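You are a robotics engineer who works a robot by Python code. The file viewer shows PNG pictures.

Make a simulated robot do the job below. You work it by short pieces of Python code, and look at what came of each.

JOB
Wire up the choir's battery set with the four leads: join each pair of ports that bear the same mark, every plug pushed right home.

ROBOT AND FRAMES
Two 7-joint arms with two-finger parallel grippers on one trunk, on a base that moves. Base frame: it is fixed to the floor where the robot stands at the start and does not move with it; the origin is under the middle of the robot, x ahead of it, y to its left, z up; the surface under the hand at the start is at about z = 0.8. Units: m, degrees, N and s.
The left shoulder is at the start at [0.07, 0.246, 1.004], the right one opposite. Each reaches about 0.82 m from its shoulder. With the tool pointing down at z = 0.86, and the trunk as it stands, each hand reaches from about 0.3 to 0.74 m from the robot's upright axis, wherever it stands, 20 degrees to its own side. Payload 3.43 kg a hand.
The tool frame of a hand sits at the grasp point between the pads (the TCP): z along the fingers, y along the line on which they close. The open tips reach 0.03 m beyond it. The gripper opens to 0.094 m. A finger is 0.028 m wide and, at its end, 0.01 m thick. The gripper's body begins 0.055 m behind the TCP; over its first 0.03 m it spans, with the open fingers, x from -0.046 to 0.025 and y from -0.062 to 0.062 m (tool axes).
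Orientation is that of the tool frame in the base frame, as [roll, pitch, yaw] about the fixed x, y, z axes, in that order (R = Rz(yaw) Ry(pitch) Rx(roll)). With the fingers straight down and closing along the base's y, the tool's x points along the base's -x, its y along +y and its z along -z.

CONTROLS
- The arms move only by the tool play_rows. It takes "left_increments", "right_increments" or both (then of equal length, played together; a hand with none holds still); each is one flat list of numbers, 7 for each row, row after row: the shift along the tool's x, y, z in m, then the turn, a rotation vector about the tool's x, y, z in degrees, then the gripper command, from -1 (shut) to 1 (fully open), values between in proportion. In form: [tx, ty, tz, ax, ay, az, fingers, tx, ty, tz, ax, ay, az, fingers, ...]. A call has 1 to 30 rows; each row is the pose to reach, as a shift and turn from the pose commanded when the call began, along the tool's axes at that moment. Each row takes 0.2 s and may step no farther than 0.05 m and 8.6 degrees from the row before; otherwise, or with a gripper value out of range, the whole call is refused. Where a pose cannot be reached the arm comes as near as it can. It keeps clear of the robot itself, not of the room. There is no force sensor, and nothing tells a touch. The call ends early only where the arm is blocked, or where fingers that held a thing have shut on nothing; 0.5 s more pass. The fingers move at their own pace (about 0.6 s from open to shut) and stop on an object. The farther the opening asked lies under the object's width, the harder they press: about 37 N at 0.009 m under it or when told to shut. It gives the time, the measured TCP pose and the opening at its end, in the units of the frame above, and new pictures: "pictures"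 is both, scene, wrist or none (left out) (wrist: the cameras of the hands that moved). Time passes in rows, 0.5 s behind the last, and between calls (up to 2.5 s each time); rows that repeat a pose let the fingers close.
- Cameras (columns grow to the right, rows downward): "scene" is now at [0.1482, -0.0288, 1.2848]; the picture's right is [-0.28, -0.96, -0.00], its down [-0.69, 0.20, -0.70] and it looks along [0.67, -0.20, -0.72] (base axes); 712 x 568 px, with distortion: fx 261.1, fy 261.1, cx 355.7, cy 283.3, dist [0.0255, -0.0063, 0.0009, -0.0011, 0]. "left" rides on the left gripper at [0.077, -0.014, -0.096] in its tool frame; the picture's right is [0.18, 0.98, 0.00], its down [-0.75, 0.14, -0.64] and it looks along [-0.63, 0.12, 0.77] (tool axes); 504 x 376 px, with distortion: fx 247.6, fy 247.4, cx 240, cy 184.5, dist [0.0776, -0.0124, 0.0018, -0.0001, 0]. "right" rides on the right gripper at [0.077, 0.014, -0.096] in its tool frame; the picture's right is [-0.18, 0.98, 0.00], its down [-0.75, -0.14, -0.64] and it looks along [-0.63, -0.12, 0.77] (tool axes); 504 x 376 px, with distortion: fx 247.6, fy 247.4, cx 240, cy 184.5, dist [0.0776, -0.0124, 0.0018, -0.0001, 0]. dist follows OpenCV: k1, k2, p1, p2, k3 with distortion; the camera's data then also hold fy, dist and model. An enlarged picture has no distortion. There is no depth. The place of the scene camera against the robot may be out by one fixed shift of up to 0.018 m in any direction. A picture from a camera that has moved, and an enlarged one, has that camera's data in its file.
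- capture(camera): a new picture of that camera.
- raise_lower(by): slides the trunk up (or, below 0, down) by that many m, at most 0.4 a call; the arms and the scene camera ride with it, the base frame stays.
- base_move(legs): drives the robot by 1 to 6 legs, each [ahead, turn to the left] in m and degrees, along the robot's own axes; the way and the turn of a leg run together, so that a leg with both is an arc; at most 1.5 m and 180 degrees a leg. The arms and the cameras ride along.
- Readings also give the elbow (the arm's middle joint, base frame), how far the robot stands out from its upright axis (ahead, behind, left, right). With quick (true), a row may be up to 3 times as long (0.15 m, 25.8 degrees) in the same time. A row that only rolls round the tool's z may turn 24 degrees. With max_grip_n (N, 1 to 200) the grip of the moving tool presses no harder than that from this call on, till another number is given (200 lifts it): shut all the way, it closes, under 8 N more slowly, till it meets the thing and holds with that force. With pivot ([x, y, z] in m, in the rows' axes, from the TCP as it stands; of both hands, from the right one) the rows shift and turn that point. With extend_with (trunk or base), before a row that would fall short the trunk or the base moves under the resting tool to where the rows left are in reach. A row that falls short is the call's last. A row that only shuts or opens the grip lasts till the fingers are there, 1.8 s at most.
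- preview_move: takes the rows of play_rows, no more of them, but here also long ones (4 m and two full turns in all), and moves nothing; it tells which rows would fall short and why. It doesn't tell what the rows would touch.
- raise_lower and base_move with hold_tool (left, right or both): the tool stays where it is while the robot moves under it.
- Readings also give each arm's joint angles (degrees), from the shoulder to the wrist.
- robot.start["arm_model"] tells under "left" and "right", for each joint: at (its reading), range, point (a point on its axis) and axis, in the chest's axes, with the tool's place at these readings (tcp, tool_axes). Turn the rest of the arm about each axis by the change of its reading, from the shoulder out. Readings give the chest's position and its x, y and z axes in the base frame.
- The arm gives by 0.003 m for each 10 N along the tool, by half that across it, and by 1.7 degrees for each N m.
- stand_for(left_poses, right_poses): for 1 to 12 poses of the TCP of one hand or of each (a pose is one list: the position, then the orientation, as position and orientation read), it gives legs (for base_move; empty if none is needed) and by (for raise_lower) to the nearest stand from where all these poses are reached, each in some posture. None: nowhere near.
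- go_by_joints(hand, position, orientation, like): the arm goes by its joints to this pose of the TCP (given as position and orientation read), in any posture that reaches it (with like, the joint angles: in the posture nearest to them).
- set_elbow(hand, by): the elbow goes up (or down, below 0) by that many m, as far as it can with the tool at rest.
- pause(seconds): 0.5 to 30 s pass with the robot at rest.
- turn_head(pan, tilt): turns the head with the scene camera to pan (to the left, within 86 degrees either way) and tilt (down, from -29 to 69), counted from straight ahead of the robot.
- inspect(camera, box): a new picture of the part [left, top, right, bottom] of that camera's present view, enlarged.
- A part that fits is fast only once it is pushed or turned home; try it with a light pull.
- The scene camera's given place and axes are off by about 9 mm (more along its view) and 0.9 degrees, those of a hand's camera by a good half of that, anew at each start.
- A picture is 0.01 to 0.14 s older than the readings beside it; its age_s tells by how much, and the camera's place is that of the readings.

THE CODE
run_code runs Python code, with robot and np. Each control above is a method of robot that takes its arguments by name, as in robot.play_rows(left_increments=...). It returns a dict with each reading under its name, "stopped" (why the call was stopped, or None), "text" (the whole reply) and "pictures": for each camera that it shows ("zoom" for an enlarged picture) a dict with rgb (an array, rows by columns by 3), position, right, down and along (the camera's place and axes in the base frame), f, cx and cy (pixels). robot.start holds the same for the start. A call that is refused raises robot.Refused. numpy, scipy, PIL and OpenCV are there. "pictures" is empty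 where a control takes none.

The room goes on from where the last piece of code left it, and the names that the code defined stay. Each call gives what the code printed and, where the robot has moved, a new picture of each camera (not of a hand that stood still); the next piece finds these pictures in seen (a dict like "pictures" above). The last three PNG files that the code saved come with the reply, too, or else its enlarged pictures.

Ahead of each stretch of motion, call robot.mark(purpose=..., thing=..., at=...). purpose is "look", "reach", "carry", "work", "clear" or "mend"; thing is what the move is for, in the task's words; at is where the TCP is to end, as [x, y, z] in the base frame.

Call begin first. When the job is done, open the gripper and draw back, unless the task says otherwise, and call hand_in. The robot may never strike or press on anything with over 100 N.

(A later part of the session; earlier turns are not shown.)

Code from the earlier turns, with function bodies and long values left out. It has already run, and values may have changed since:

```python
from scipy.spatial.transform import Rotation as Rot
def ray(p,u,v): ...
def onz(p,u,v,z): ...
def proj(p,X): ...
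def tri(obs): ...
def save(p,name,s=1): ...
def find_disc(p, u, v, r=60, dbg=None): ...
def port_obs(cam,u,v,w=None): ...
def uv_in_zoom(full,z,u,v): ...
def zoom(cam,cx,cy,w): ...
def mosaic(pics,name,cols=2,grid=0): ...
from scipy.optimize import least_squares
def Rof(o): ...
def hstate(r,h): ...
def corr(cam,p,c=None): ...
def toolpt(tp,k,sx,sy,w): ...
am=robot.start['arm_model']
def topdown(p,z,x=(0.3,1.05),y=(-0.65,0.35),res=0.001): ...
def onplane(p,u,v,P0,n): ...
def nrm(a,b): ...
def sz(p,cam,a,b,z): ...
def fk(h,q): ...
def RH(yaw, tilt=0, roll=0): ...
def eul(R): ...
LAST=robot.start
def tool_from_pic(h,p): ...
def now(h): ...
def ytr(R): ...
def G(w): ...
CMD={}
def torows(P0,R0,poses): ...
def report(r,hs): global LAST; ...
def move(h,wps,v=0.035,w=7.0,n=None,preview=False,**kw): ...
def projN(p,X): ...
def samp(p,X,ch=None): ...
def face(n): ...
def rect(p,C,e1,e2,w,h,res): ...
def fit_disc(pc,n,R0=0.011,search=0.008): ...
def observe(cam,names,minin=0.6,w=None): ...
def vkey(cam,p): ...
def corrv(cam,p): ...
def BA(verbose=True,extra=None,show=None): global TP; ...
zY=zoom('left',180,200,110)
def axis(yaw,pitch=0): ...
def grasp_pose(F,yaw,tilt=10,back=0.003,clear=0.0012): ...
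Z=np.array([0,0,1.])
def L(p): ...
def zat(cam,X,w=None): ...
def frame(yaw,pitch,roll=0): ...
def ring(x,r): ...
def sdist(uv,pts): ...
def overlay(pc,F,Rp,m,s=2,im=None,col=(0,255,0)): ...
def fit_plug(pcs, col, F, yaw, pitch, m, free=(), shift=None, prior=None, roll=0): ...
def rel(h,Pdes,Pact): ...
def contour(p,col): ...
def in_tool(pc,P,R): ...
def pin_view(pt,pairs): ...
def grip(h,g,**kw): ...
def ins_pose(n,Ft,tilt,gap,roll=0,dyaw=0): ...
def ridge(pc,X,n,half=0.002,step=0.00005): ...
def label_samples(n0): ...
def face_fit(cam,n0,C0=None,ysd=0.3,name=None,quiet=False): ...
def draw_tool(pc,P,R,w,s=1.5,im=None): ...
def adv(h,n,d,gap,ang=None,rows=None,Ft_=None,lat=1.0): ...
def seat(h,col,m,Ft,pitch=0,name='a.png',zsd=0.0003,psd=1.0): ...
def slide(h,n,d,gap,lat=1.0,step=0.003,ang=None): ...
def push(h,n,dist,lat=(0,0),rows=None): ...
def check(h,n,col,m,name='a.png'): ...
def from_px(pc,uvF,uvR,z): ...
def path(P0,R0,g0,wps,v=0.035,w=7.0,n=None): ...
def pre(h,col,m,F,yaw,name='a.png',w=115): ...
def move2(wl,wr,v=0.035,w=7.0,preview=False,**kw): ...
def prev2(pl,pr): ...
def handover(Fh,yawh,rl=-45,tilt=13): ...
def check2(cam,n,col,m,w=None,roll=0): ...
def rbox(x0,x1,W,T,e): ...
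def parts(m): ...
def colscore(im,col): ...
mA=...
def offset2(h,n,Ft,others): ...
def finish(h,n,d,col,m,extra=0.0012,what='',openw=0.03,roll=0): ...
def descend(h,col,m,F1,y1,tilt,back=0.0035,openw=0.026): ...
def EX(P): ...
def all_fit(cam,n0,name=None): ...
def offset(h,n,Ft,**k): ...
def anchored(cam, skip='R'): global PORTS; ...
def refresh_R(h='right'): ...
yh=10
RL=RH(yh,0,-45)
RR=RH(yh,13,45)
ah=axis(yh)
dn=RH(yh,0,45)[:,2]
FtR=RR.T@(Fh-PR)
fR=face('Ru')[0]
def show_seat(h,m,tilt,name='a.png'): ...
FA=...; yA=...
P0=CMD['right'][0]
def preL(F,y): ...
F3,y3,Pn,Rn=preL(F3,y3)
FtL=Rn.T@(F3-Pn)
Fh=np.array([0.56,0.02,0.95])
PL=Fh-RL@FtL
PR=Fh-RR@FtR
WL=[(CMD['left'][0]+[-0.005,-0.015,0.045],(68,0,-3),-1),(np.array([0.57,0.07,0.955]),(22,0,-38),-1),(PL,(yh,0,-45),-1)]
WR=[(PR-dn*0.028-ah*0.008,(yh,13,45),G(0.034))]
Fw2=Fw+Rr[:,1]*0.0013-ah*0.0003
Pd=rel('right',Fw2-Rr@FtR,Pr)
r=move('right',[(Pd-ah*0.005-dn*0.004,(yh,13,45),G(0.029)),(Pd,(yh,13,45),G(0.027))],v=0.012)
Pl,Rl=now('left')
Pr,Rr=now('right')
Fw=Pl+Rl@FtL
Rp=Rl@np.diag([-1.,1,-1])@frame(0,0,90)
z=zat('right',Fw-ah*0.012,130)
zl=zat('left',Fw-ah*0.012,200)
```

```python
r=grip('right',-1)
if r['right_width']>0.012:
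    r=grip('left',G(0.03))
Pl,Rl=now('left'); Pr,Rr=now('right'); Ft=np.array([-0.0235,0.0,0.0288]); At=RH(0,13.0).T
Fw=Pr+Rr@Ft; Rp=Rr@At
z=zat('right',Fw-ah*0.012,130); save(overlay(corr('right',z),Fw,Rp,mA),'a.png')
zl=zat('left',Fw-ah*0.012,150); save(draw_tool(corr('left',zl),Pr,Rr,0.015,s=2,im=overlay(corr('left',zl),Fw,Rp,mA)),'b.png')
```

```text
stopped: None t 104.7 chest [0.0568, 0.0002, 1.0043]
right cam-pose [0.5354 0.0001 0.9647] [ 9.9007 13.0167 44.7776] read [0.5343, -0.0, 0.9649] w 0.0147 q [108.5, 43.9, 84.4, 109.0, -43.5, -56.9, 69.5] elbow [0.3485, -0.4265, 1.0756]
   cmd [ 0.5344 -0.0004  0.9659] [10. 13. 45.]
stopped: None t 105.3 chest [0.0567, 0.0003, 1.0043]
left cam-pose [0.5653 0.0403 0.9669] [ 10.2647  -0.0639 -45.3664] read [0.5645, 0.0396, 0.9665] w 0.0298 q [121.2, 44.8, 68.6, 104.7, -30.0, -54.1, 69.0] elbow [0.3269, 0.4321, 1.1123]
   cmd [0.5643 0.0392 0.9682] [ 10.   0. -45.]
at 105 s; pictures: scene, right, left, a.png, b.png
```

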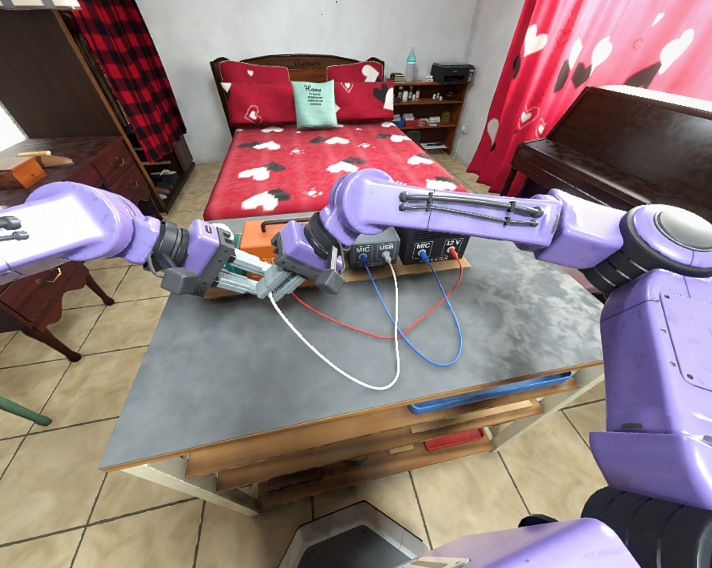

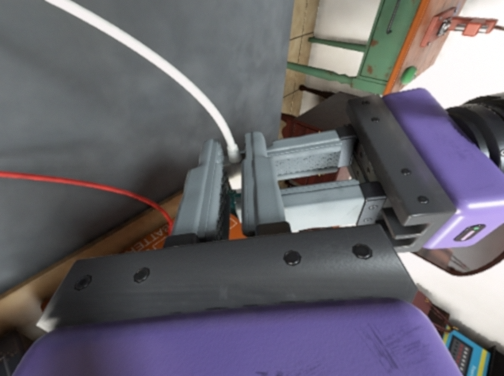

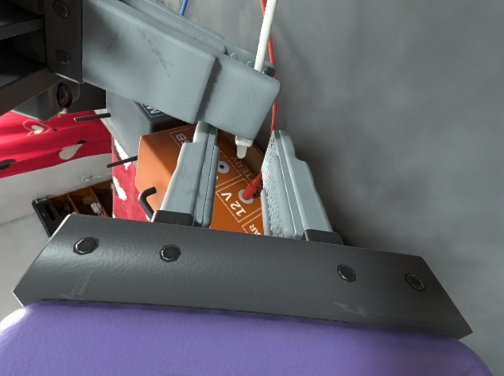

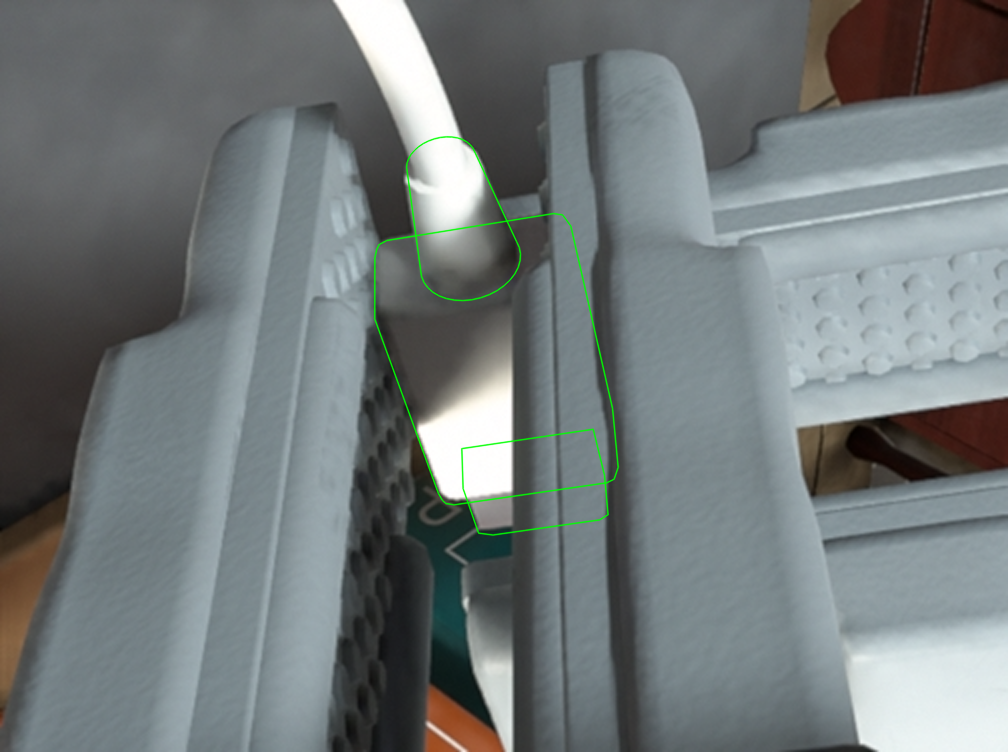

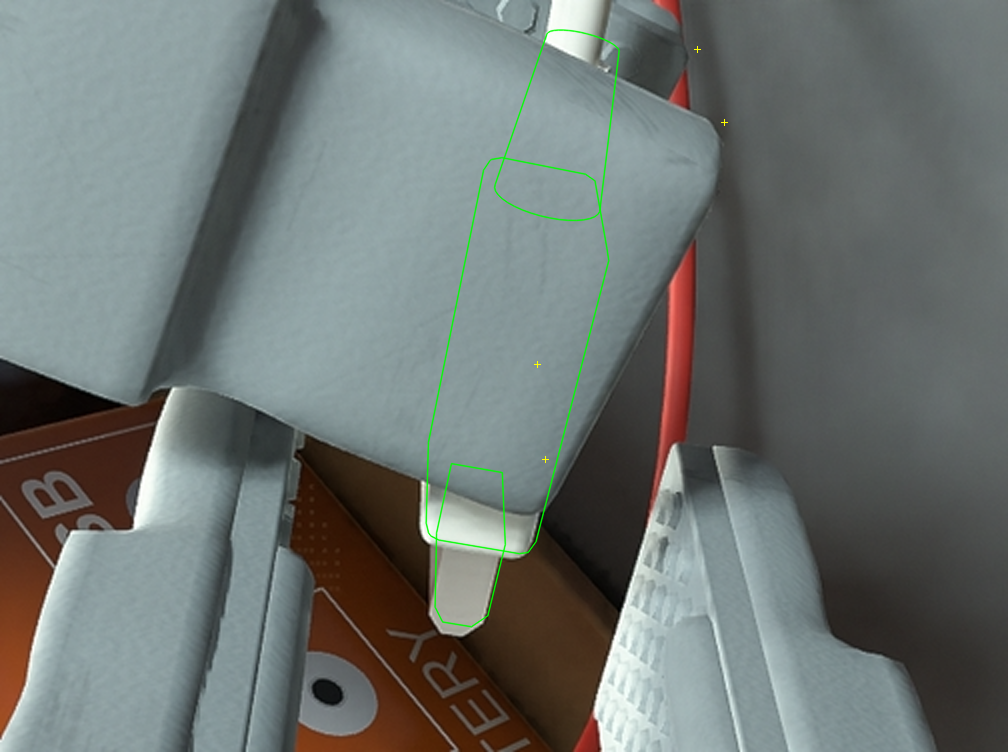

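```python
Ft=np.array([-0.0235,0.0,0.029]); fB=face('Bu')[0]; mA.update(Lp=0.0095)
Pp=ins_pose('Bu',Ft,13.1,0.013)+[0.0005,0,0.0007]
WL=[(CMD['left'][0]-RL[:,2]*0.04,(yh,0,-45),G(0.03)),(np.array([0.45,0.24,1.05]),(0,0,0),G(0.06))]
WR=[(CMD['right'][0]+RL[:,2]*0.012-ah*0.003,(yh,13,45),-1),(np.array([0.585,-0.075,0.93]),(0,13,15),-1),(Pp-fB*0.025+0.004*Z,(-6,13.1,0),-1),(Pp,(-6.0,13.1,0),-1)]
robot.mark(purpose='carry',thing='big USB plug to battery USB',at=L(Pp))
r=move2(WL,WR)
d,Cw=offset('right','Bu',Ft)
show_seat('right',mA,13.0)
```

```text
stopped: None t 108.5 chest [0.0568, 0.0002, 1.0042]
left cam-pose [0.45   0.2403 1.0489] [-0.0475 -0.1098 -0.2181] read [0.4483, 0.2406, 1.049] w 0.0588 q [153.8, 56.7, 58.0, 112.5, -7.6, -125.1, 93.6] elbow [0.2195, 0.4753, 1.1585]
   cmd [0.45 0.24 1.05] [-0. -0.  0.]
right cam-pose [ 0.6564 -0.108   0.8728] [-6.1533 13.1968 -0.0653] read [0.657, -0.1084, 0.8717] w 0.0147 q [115.0, 24.5, 63.9, 82.9, -51.9, -85.5, 84.6] elbow [0.3828, -0.3403, 1.1091]
   cmd [ 0.656  -0.1074  0.8731] [-6.  13.1  0. ]
right all: offset [ 0.2321 -0.6648  1.2824] rot [-0.041  -0.2495  0.0763] {'Bs': (123, 0.08), 'B12': (208, 0.07), 'B6': (236, 0.06), 'Bu': (29, 0.15), 'Rm': (156, 0.07), 'Ru': (202, 0.07)}
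port - plug front: fwd 12.27 right 0.13 up 0.84 mm hand [-6.2294 12.9444 -0.0515] face yaw -6.12
at 108 s; pictures: scene, right, left, a.png
```

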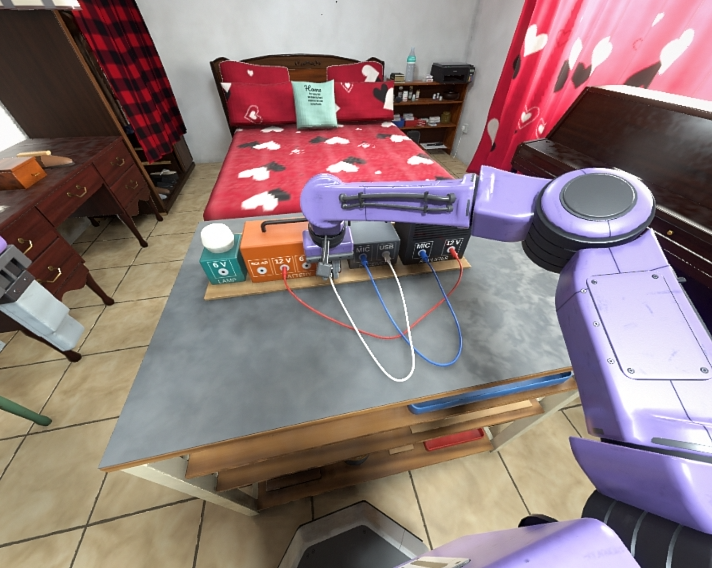

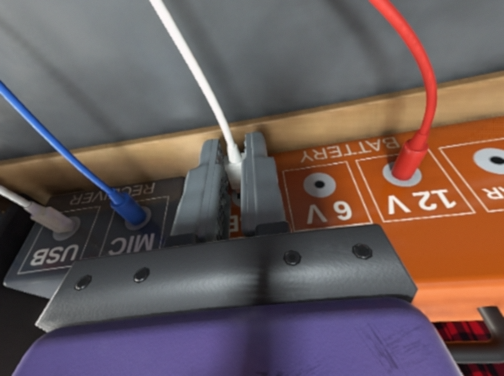

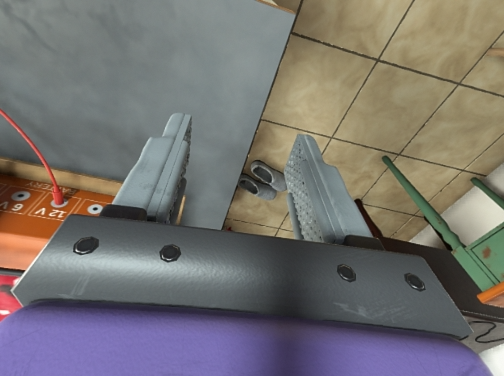

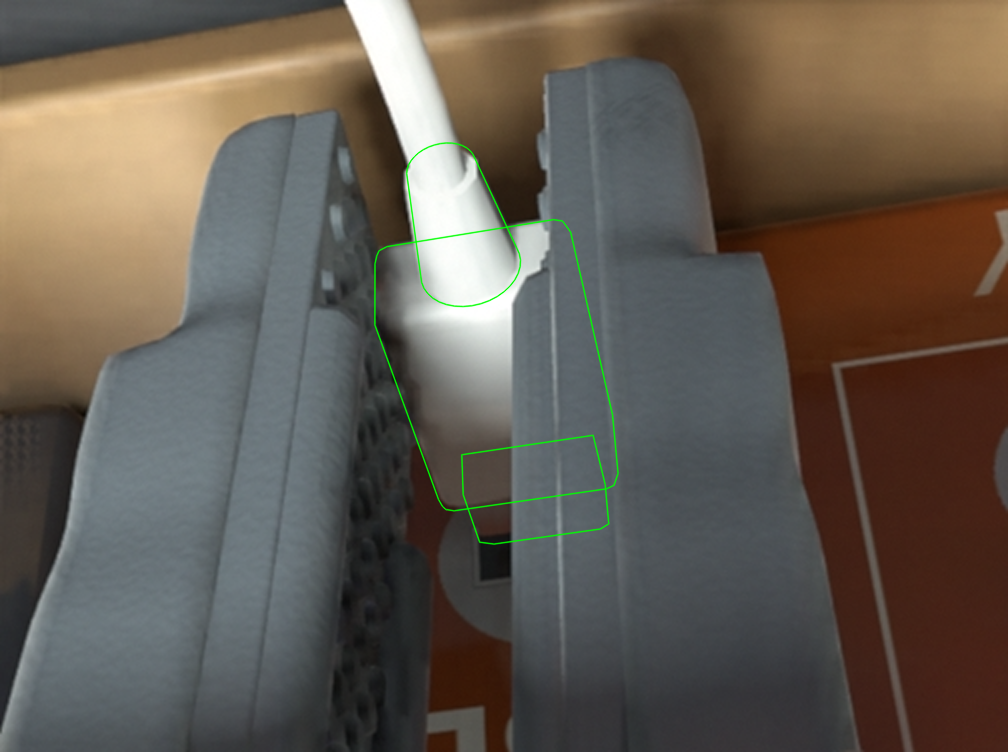

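```python
robot.mark(purpose='work',thing='push big USB plug home in battery USB',at=L(CMD['right'][0]+d))
r=slide('right','Bu',d,0.004,lat=0.8,step=0.002)
d,Cw=offset('right','Bu',Ft)
if d@fB<0.0066:
    r=push('right','Bu',0.005)
    d,Cw=offset('right','Bu',Ft)
    if d@fB<0.0035:
        r=push('right','Bu',0.0055)
        d,Cw=offset('right','Bu',Ft)
show_seat('right',mA,13.0)
```

```text
stopped: None t 109.9 chest [0.0587, -0.0013, 1.0044]
right cam-pose [ 0.6622 -0.1079  0.8717] [-6.1692 12.6035 -0.0034] read [0.6623, -0.1085, 0.8738] w 0.0147 q [114.5, 23.5, 63.9, 80.4, -50.8, -86.2, 83.3] elbow [0.3877, -0.3373, 1.1062]
   cmd [ 0.6642 -0.1084  0.8738] [-6.  13.1  0. ]
right all: offset [ 0.5995 -0.1374 -1.5697] rot [ 0.0427 -0.07    0.1299] {'Bs': (116, 0.08), 'B12': (209, 0.07), 'B6': (236, 0.06), 'Bu': (22, 0.12), 'Rm': (161, 0.07), 'Ru': (206, 0.07)}
port - plug front: fwd 7.05 right 0.34 up -0.59 mm hand [-6.2991 12.5386 -0.0534] face yaw -6.12
at 110 s; pictures: scene, right, a.png
```

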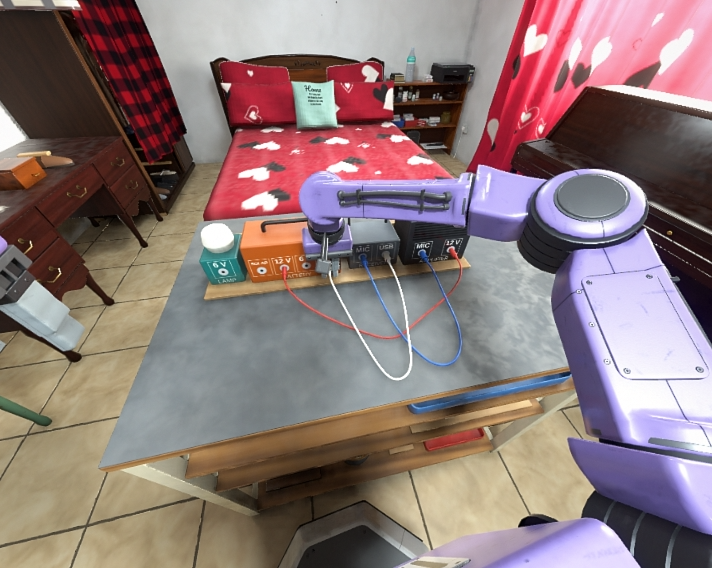

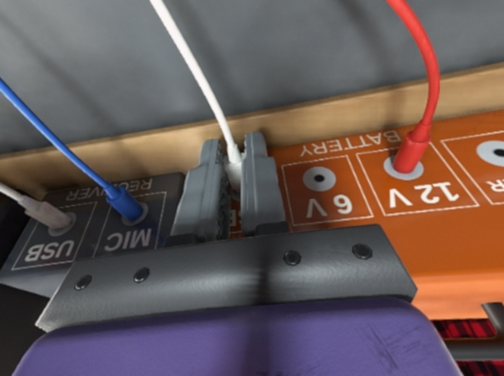

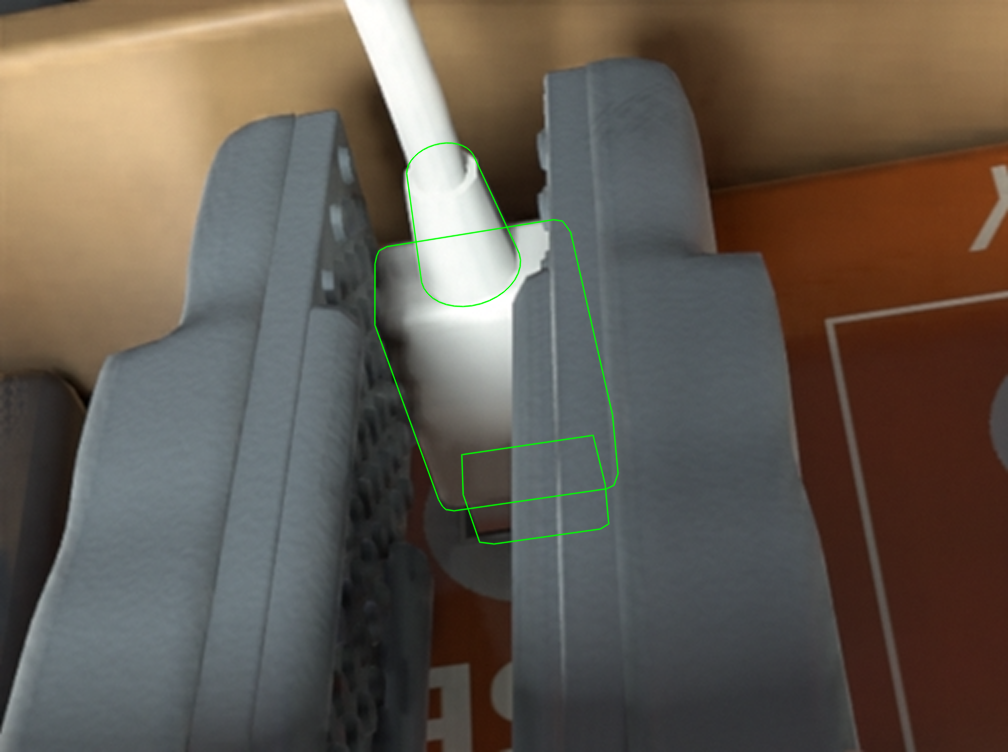

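```python
r=push('right','Bu',0.003,lat=(0.0001,-0.0004))
d,Cw=offset('right','Bu',Ft)
show_seat('right',mA,13.0)
```

```text
stopped: None t 110.6 chest [0.0575, -0.0006, 1.0051]
right cam-pose [ 0.6645 -0.1086  0.874 ] [-6.0942 12.6802 -0.1045] read [0.6641, -0.1091, 0.8733] w 0.0147 q [114.3, 23.3, 63.9, 79.7, -50.6, -86.1, 82.7] elbow [0.3876, -0.3381, 1.1056]
   cmd [ 0.6672 -0.1088  0.8734] [-6.  13.1  0. ]
right all: offset [ 0.8231 -0.3551  0.8985] rot [-0.0973 -0.2365  0.1034] {'Bs': (112, 0.09), 'B12': (208, 0.07), 'B6': (236, 0.07), 'Bu': (19, 0.1), 'Rm': (203, 0.07), 'Ru': (207, 0.07)}
port - plug front: fwd 4.98 right 0.05 up -0.52 mm hand [-6.1974 12.4346 -0.0331] face yaw -6.12
at 111 s; pictures: scene, a.png
```

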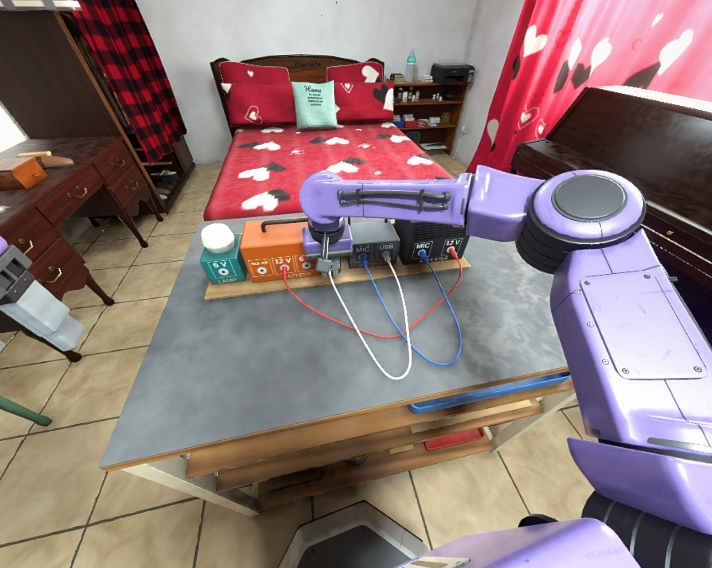

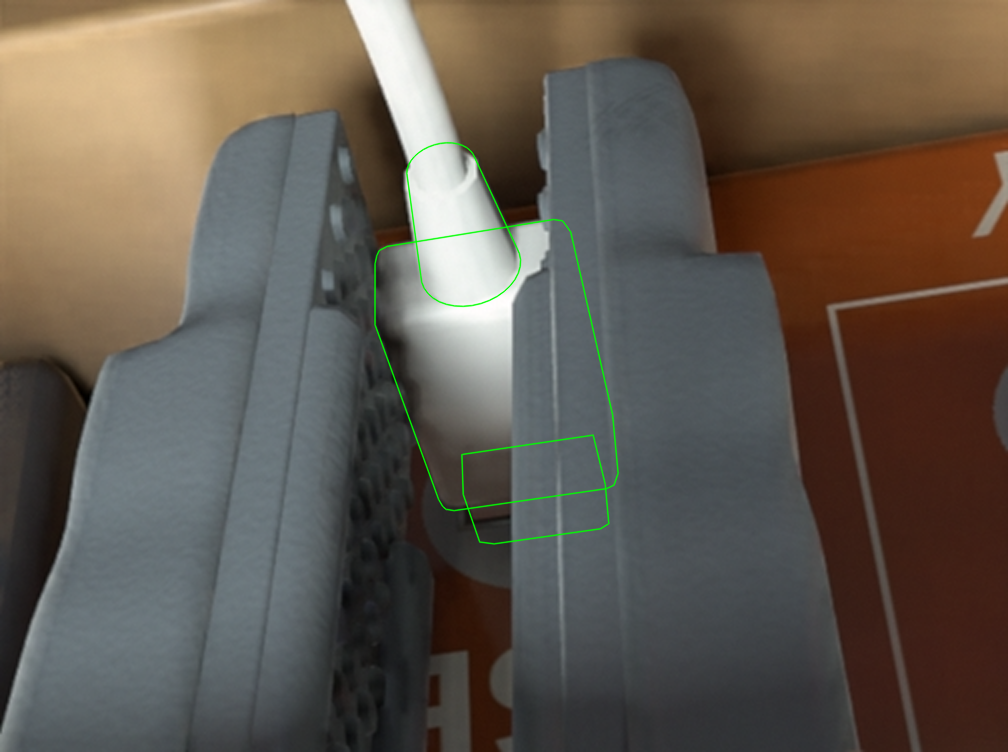

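```python
r=push('right','Bu',0.004)
d,Cw=offset('right','Bu',Ft)
if d@fB<0.003:
    r=push('right','Bu',0.0045)
    d,Cw=offset('right','Bu',Ft)
show_seat('right',mA,13.0)
```

```text
stopped: None t 111.4 chest [0.0577, -0.0008, 1.0051]
right cam-pose [ 0.6685 -0.1088  0.874 ] [-6.0774 12.6559 -0.0449] read [0.6673, -0.1088, 0.8722] w 0.0147 q [114.0, 22.8, 63.9, 78.4, -50.3, -86.3, 82.0] elbow [0.3873, -0.3353, 1.1062]
   cmd [ 0.6712 -0.1093  0.8734] [-6.  13.1  0. ]
right all: offset [ 0.9224 -0.1063  0.8259] rot [ 0.0447 -0.1858  0.0945] {'Bs': (104, 0.04), 'B12': (207, 0.08), 'B6': (236, 0.06), 'Bu': (17, 0.11), 'Rm': (203, 0.07), 'Ru': (207, 0.08)}
port - plug front: fwd 0.98 right 0.07 up -0.52 mm hand [-6.1717 12.476  -0.1092] face yaw -6.12
stopped: None t 112.5 chest [0.0563, 0.0006, 1.0054]
right cam-pose [ 0.6698 -0.1075  0.8733] [-6.1756 12.2027 -0.1165] read [0.6696, -0.11, 0.8728] w 0.0147 q [113.7, 22.3, 63.9, 77.2, -49.6, -86.7, 81.4] elbow [0.3875, -0.3303, 1.1032]
   cmd [ 0.6756 -0.1097  0.8734] [-6.  13.1  0. ]
right all: offset [ 0.8124  1.2352 -0.0773] rot [ 0.0017 -0.1331  0.076 ] {'Bs': (102, 0.04), 'B12': (207, 0.08), 'B6': (236, 0.06), 'Bu': (21, 0.13), 'Rm': (204, 0.09), 'Ru': (206, 0.08)}
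port - plug front: fwd -0.18 right 0.10 up -0.55 mm hand [-6.2514 12.0706 -0.1325] face yaw -6.12
at 113 s; pictures: scene, right, a.png
```

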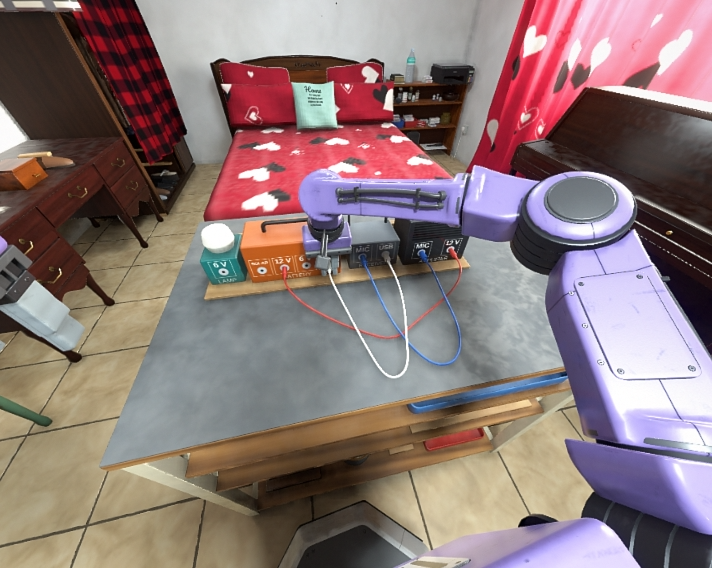

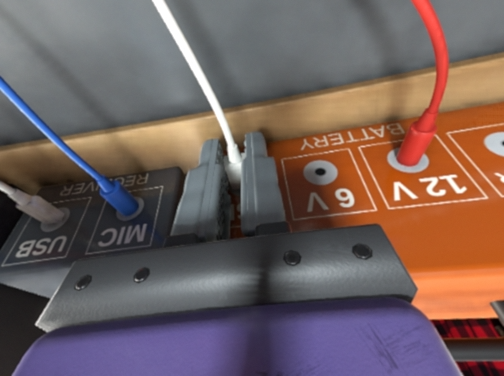

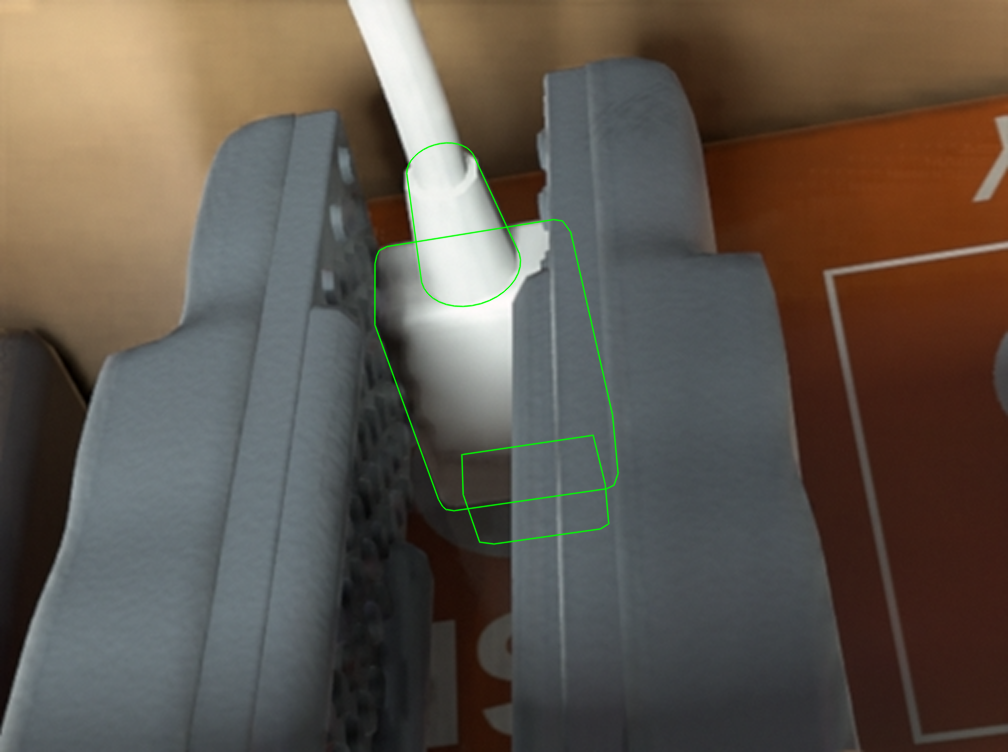

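```python
d=finish('right','Bu',d,'white',mA,extra=0,what='big USB plug in battery USB',openw=0.032)
pY=corrv('left',zY)
FY,yY=from_px(pY,(379,245),(318,233),0.806); print('yellow',FY,yY)
rng=np.array(am['right']['range'])
def ik(P,R,base,q0,dz=0):
    Rb=Rot.from_euler('z',base[2],degrees=True).as_matrix(); p=Rb.T@(np.array(P)-[base[0],base[1],1.0044+dz]); Rl=Rb.T@R
    def res(q):
        t,Rq,pts=fk('right',q); return np.r_[(t-p)*1000,Rot.from_matrix(Rl.T@Rq).as_rotvec()*300,(q-q0)*0.004,max(0,0.03-pts[3][2])*10,np.maximum(0,np.abs(q-rng.mean(1))-(rng[:,1]-rng[:,0])/2+20)*0.02]
    s=least_squares(res,np.clip(q0,rng[:,0]+1,rng[:,1]-1),bounds=(rng[:,0],rng[:,1]))
    return s.x,np.linalg.norm(s.fun[:6]),Rb@fk('right',s.x)[2][3]+[base[0],base[1],1.0044+dz]
Ftn=np.array([-0.017,0,0.0318])
seq=[([0.85,0.15,1.2],(0,5,0)),([0.95,0.04,1.0],(60,10,0)),(grasp_pose(FY,yY,13),(yY,13,0)),([0.95,0.03,1.2],(40,20,0)),([0.92,0.03,1.55],(-40,60,0)),([0.75,0.05,1.55],(-55,60,0)),([0.6,0.08,1.55],(-60,60,0)),([0.55,0.05,1.2],(-40,30,0)),(ins_pose('B6',Ftn,13,0),(-6,13,0)),(grasp_pose(np.array([0.6,0.14,0.806]),20,18),(20,18,0)),(ins_pose('L6',Ftn,18,0),(-6,18,0))]
for base,dz in(((0.68,0.61,-45),0.12),((0.70,0.61,-55),0.12)):
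    q=np.array(LAST['right_joint angles']); print(base)
    for P,a in seq:
        q,e,el=ik(P,RH(*a),base,q,dz); print(np.round(P,2),np.round(q),'err %.1f'%e,'elbow',np.round(el,2))
```

```text
stopped: None t 113.6 chest [0.0582, -0.0013, 1.0044]
right cam-pose [ 0.6696 -0.1092  0.8734] [-6.2499 13.0171 -0.0227] read [0.6692, -0.11, 0.8723] w 0.0147 q [113.5, 23.3, 64.8, 79.0, -51.5, -86.6, 82.8] elbow [0.3863, -0.3354, 1.1011]
   cmd [ 0.6682 -0.109   0.8734] [-6.  13.1  0. ]
right all: offset [ 1.0072 -0.5165  0.4473] rot [ 0.011  -0.1353  0.0423] {'Bs': (102, 0.03), 'B12': (208, 0.08), 'B6': (236, 0.06), 'Bu': (19, 0.13), 'Rm': (202, 0.07), 'Ru': (207, 0.08)}
port - plug front: fwd -0.18 right 0.11 up -0.49 mm hand [-6.2922 12.8838 -0.0484] face yaw -6.12
stopped: None t 114.2 chest [0.0581, -0.0012, 1.0044]
right cam-pose [ 0.6696 -0.1094  0.8733] [-6.2764 13.0649 -0.0138] read [0.6692, -0.1102, 0.8723] w 0.0317 q [113.6, 23.4, 64.8, 79.1, -51.5, -86.5, 82.8] elbow [0.3863, -0.3354, 1.1011]
   cmd [ 0.6682 -0.109   0.8734] [-6.  13.1  0. ]
F [ 0.6996 -0.1126  0.8498] yaw -5.76 pitch 1.18 sd [0.23 0.07 0.09 0.13 0.62] {} shifts [ 0.0011 -0.0008] [406]
   right Bu gap -0.95 right 0.12 up 0.07
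yellow [0.9681 0.0537 0.806 ] 84.53324942285599
(0.68, 0.61, -45)
[0.85 0.15 1.2 ] [ 138.   49.   75.   99.  -11. -128.   51.] err 0.0 elbow [0.52 0.14 1.28]
[0.95 0.04 1.  ] [  99.   39.   87.   73.  -39. -111.  -35.] err 0.0 elbow [0.61 0.1  1.16]
[0.97 0.03 0.83] [ 98.  23.  50.  56. -24. -82. -88.] err 0.0 elbow [0.68 0.13 1.15]
[0.95 0.03 1.2 ] [ 135.   26.   48.   53.    8. -113.  -30.] err 0.0 elbow [0.63 0.17 1.3 ]
[0.92 0.03 1.55] [154.   8.  41.  19.  -9. -95.  31.] err 0.0 elbow [0.65 0.27 1.38]
[0.75 0.05 1.55] [ 157.   40.   92.   61.  -52. -126.   70.] err 0.0 elbow [0.51 0.2  1.35]
[0.6  0.08 1.55] [ 167.   52.   95.   70.  -34. -154.   86.] err 0.0 elbow [0.43 0.21 1.32]
[0.55 0.05 1.2 ] [  96.  115.  132.  118.  -24. -127.   50.] err 0.0 elbow [0.29 0.27 1.13]
[ 0.68 -0.06  0.88] [ 84.  88.  86.  99. -62. -82.  -6.] err 0.0 elbow [0.38 0.15 1.12]
[0.58 0.13 0.83] [ 75. 124.  78. 135. -67. -66. -42.] err 0.0 elbow [0.28 0.3  1.15]
[0.71 0.13 0.87] [ 59. 102. 104. 139. -80. -66.  18.] err 0.0 elbow [0.33 0.2  1.15]
(0.7, 0.61, -55)
[0.85 0.15 1.2 ] [ 132.   39.   81.   93.  -12. -125.   45.] err 0.0 elbow [0.52 0.17 1.28]
[0.95 0.04 1.  ] [  96.   24.   91.   62.  -39. -114.  -38.] err 0.0 elbow [0.62 0.13 1.15]
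[0.97 0.03 0.83] [ 96.   3.  39.  39.  -6. -86. -96.] err 0.0 elbow [0.71 0.17 1.13]
[0.95 0.03 1.2 ] [ 129.    8.   43.   36.   23. -120.  -34.] err 0.0 elbow [0.66 0.2  1.29]
[0.92 0.03 1.55] [148.   0.  53.  11. -12. -95.  28.] err 13.0 elbow [0.65 0.29 1.36]
[0.75 0.05 1.55] [ 155.    4.   44.    2.   -4. -120.   38.] err 38.2 elbow [0.62 0.29 1.38]
[0.6  0.08 1.55] [ 165.   13.   -3.    2.   48. -138.   40.] err 60.4 elbow [0.54 0.29 1.39]
[0.55 0.05 1.2 ] [164. -23. -66. 114.  83. -96. -61.] err 0.0 elbow [0.66 0.39 1.39]
[ 0.68 -0.06  0.88] [123.  -5. -36.  91.  78. -62. -94.] err 0.0 elbow [0.69 0.21 1.26]
[0.58 0.13 0.83] [ 144.   16.  -33.  130.   63.  -35. -153.] err 0.0 elbow [0.56 0.21 1.33]
[0.71 0.13 0.87] [ 151.    0.  -13.  133.   77.  -27. -120.] err 0.0 elbow [0.63 0.27 1.36]
at 114 s; pictures: scene, right, a.png
```

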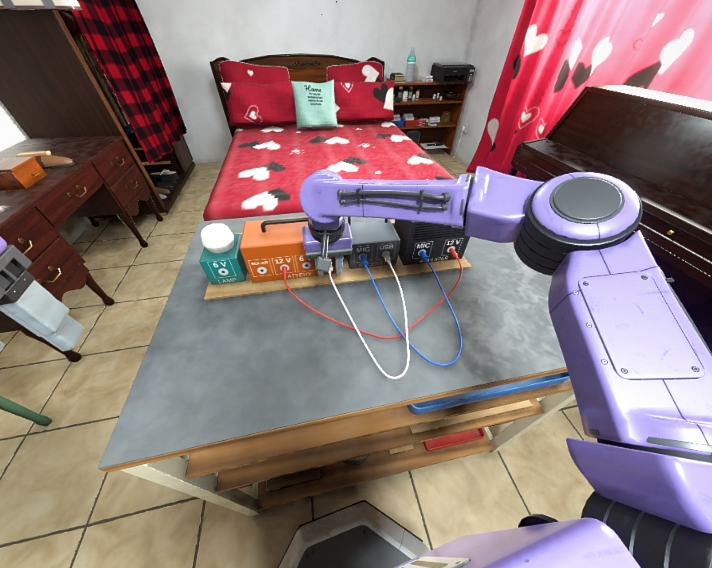

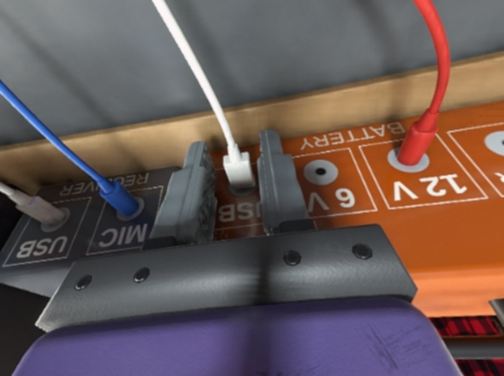

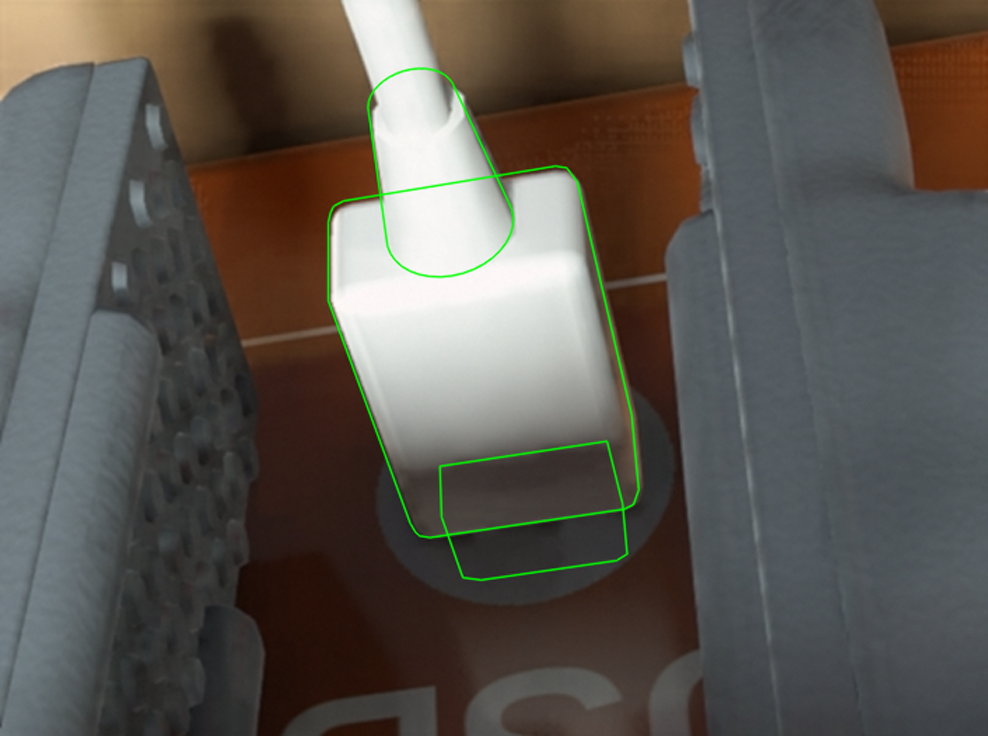

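```python
P0=CMD['right'][0]
robot.mark(purpose='clear',thing='big USB plug in battery USB',at=[0.46,-0.16,1.03])
r=move('right',[(P0-fB*0.01+0.03*Z,(-6,13,0),G(0.032)),(np.array([0.46,-0.16,1.03]),(20,5,0),G(0.032))])
robot.mark(purpose='reach',thing='yellow lead behind the battery',at=[0.965,0.03,0.833])
r=robot.raise_lower(by=0.12)
save(zoom('scene',330,270,240),'a.png',1.4)
robot.mark(purpose='look',thing='floor beside the table',at=[0.46,-0.16,1.15])
r=robot.turn_head(pan=60,tilt=58); print(r['text'])
scF=corr('scene',r['pictures']['scene'])
save(topdown(scF,0.0,x=(-0.6,1.6),y=(-0.4,1.8),res=0.0022),'b.png')
```

```text
stopped: None t 116.7 chest [0.0594, 0.0002, 1.0042]
right cam-pose [ 0.4592 -0.1594  1.03  ] [19.8992  4.987  -0.1151] read [0.4587, -0.1606, 1.0291] w 0.0317 q [141.1, 49.1, 71.5, 114.4, -17.8, -113.8, 79.4] elbow [0.2698, -0.447, 1.1624]
   cmd [ 0.46 -0.16  1.03] [20.  5.  0.]
clock: 120.7
left_position: [0.4503, 0.2406, 1.1676]
left_orientation: [-179.7, 0.0, -180.0]
left_width: 0.0588
left_joint angles: [153.2, 56.9, 58.8, 112.5, -7.6, -125.5, 94.1]
left_elbow: [0.2214, 0.4757, 1.2818]
right_position: [0.4597, -0.1593, 1.1485]
right_orientation: [-179.9, 4.8, -160.1]
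right_width: 0.0317
right_joint angles: [140.1, 49.2, 72.4, 114.4, -18.0, -114.3, 80.0]
right_elbow: [0.2699, -0.4501, 1.2805]
trunk travel left (down, up): [-0.704, 0.136]
robot x, y, heading: [0.0557, -0.0008, -0.0]
stands out: [0.447, 0.272, 0.551, 0.518]
chest position: [0.0581, 0.0006, 1.1243]
chest axes: [[1.0, 0.0003, -0.0001], [-0.0003, 1.0, 0.0], [0.0001, 0.0, 1.0]]
head pan, tilt: [60.0, 58.0]
at 121 s; pictures: scene, right, left, a.png, b.png
```

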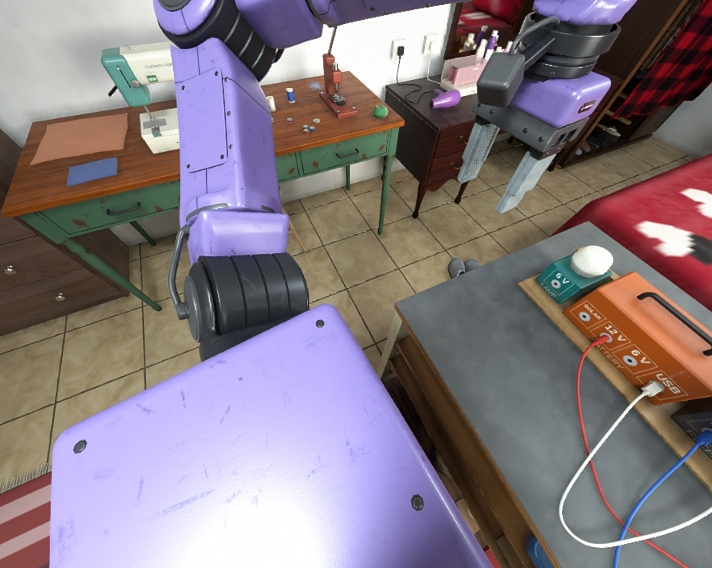

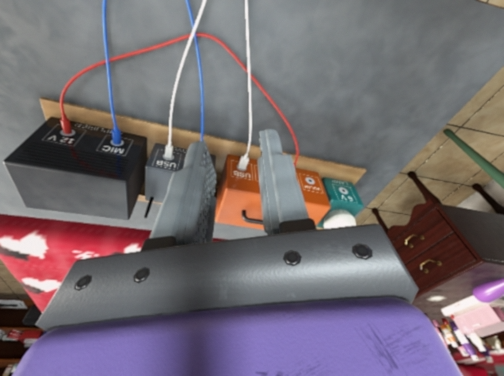

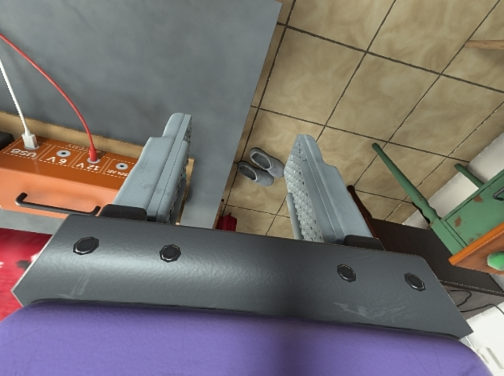

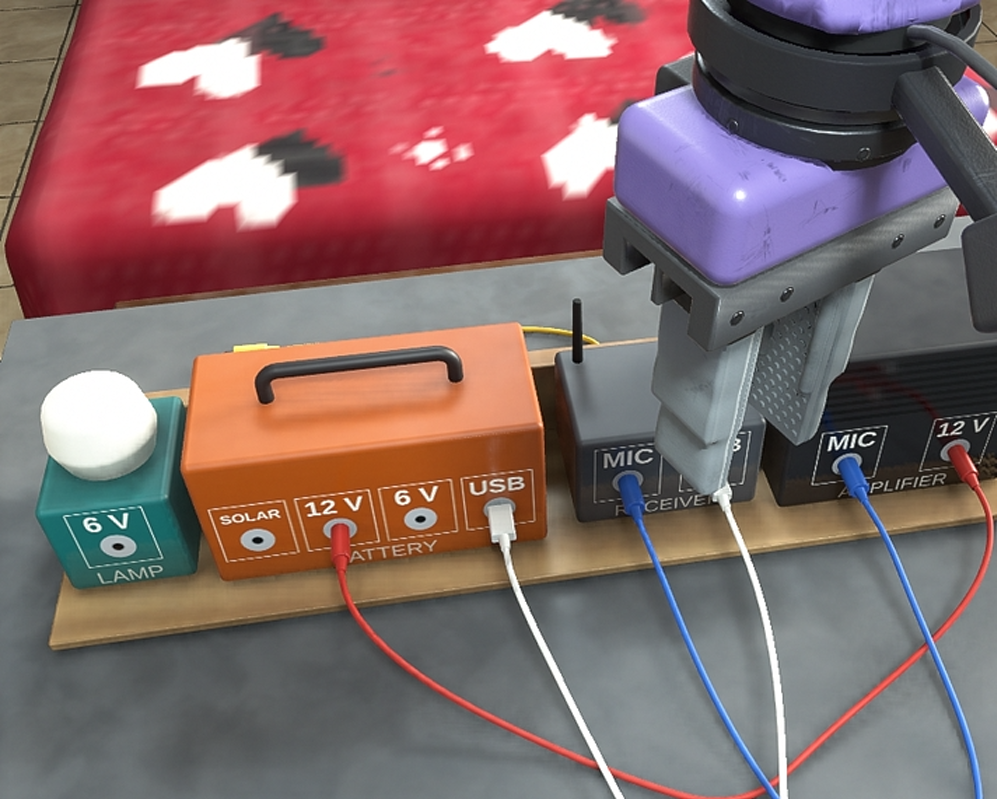

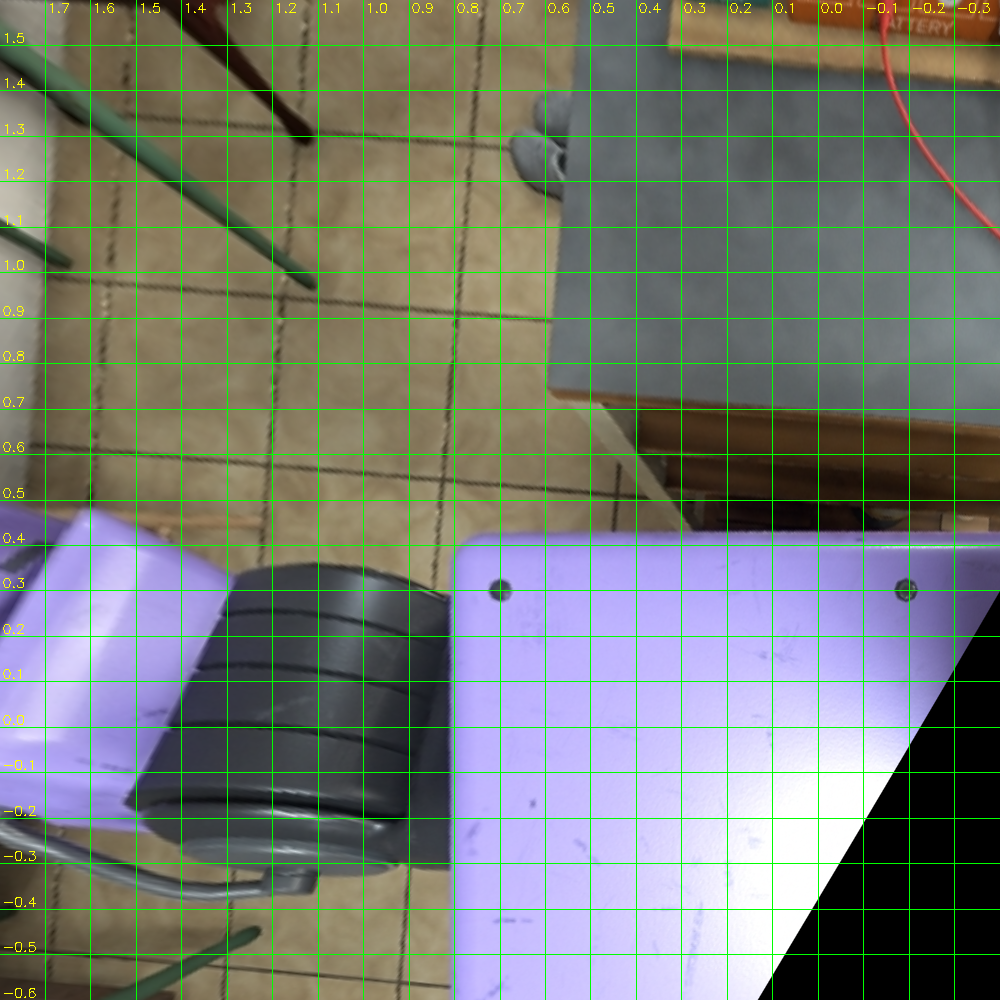

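```python
robot.mark(purpose='reach',thing='yellow lead behind the battery',at=[0.965,0.03,0.833])
r=robot.turn_head(pan=-30,tilt=52)
r=robot.base_move(legs=[[-0.085,84]]); print(r['stopped'],r['robot x, y, heading'],r['chest position'],r['chest axes'],r['stands out'])
scF=corr('scene',r['pictures']['scene'])
mosaic([topdown(scF,0.0,x=(-0.6,1.4),y=(-0.2,1.4),res=0.003),topdown(corr('left',robot.capture(camera='left')['pictures']['left']),0.0,x=(-0.6,1.4),y=(-0.2,1.4),res=0.003)],'b.png')
```

```text
None [0.0022, -0.0471, 83.7] [0.0029, -0.0493, 1.1244] [[0.1153, 0.9933, -0.0005], [-0.9933, 0.1153, 0.0005], [0.0005, 0.0005, 1.0]] [0.446, 0.272, 0.551, 0.518]
b.png cell 534 667
at 127 s; pictures: scene, right, left, b.png
```

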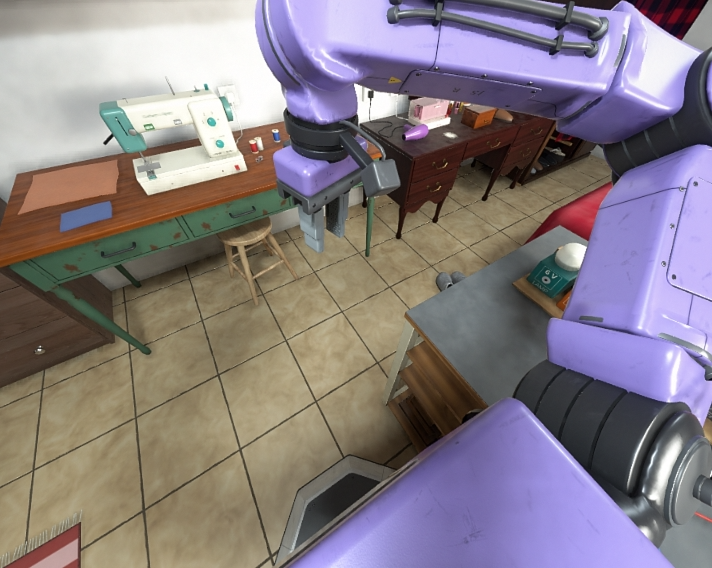

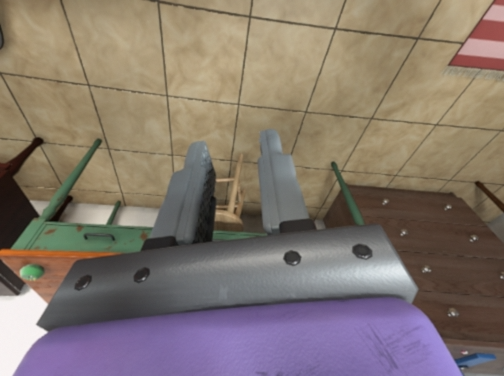

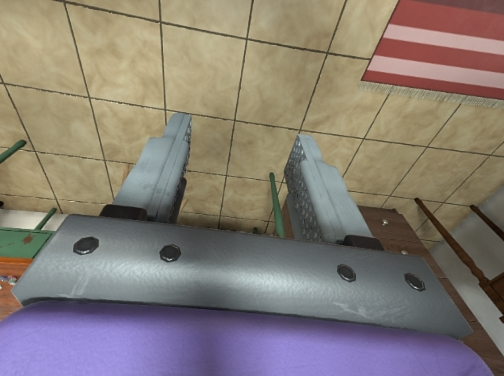

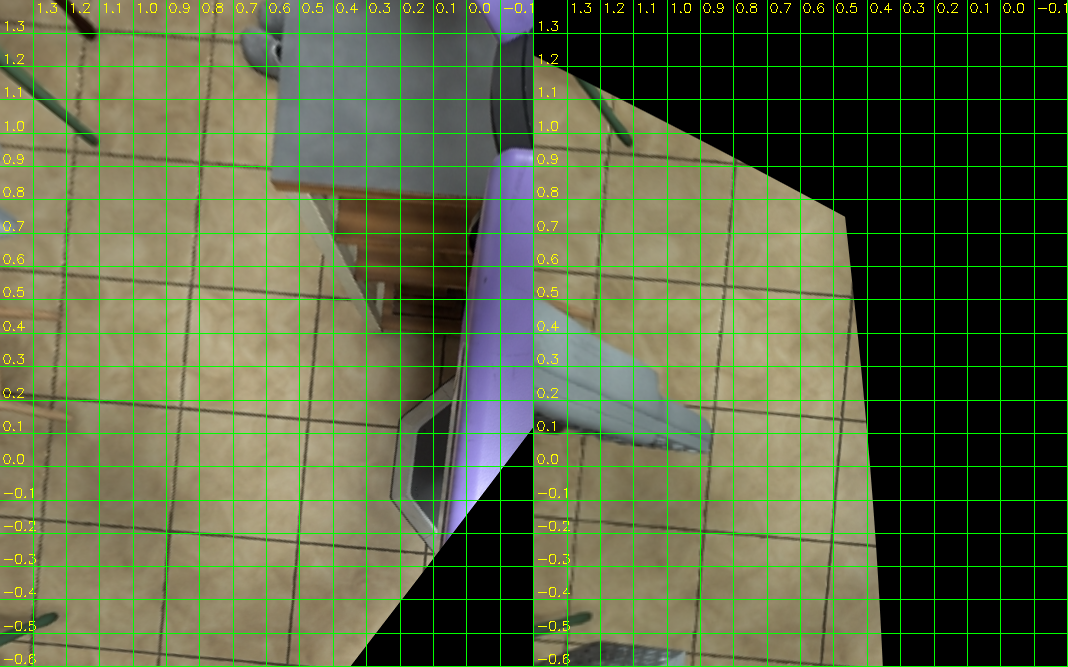

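```python
def simlegs(s,legs):
    x,y,h=s; mind=9
    for a,t in legs:
        for k in range(50):
            h+=t/100; x+=a/50*np.cos(np.radians(h)); y+=a/50*np.sin(np.radians(h)); h+=t/100
            u,v=frame(-6,0)[:2,:2].T@np.array([x-0.40,y-0.294]); mind=min(mind,np.hypot(max(0,-u),max(0,v)))
        print(round(x,3),round(y,3),round(h,1),round(mind,3))
legs=[[0.385,0],[0.565,-89.4],[0.135,0],[0.12,-39]]
simlegs((0.003,-0.049,83.4),legs)
r=robot.base_move(legs=legs); print(r['stopped'],r['robot x, y, heading'],r['chest position'],r['chest axes'])
for h in('left','right'): CMD[h]=now(h)
report(r,['right'])
```

```text
0.047 0.333 83.4 0.355
0.445 0.652 -6.0 0.355
0.579 0.638 -6.0 0.355
0.685 0.587 -45.0 0.321
None [0.6727, 0.5936, -43.6] [0.6721, 0.5929, 1.1236] [[0.7242, -0.6896, -0.0005], [0.6896, 0.7242, 0.0004], [0.0001, -0.0007, 1.0]]
stopped: None t 136.2 chest [0.6721, 0.5929, 1.1236]
right cam-pose [0.8517 0.2004 1.1489] [-23.8004   4.8816  -0.0195] read [0.8511, 0.2001, 1.1487] w 0.0317 q [140.4, 49.2, 72.1, 114.4, -18.0, -114.2, 79.8] elbow [0.5163, 0.1262, 1.2817]
   cmd [0.8517 0.2004 1.1489] [-23.8004   4.8816  -0.0195]
at 136 s; pictures: scene, right, left
```

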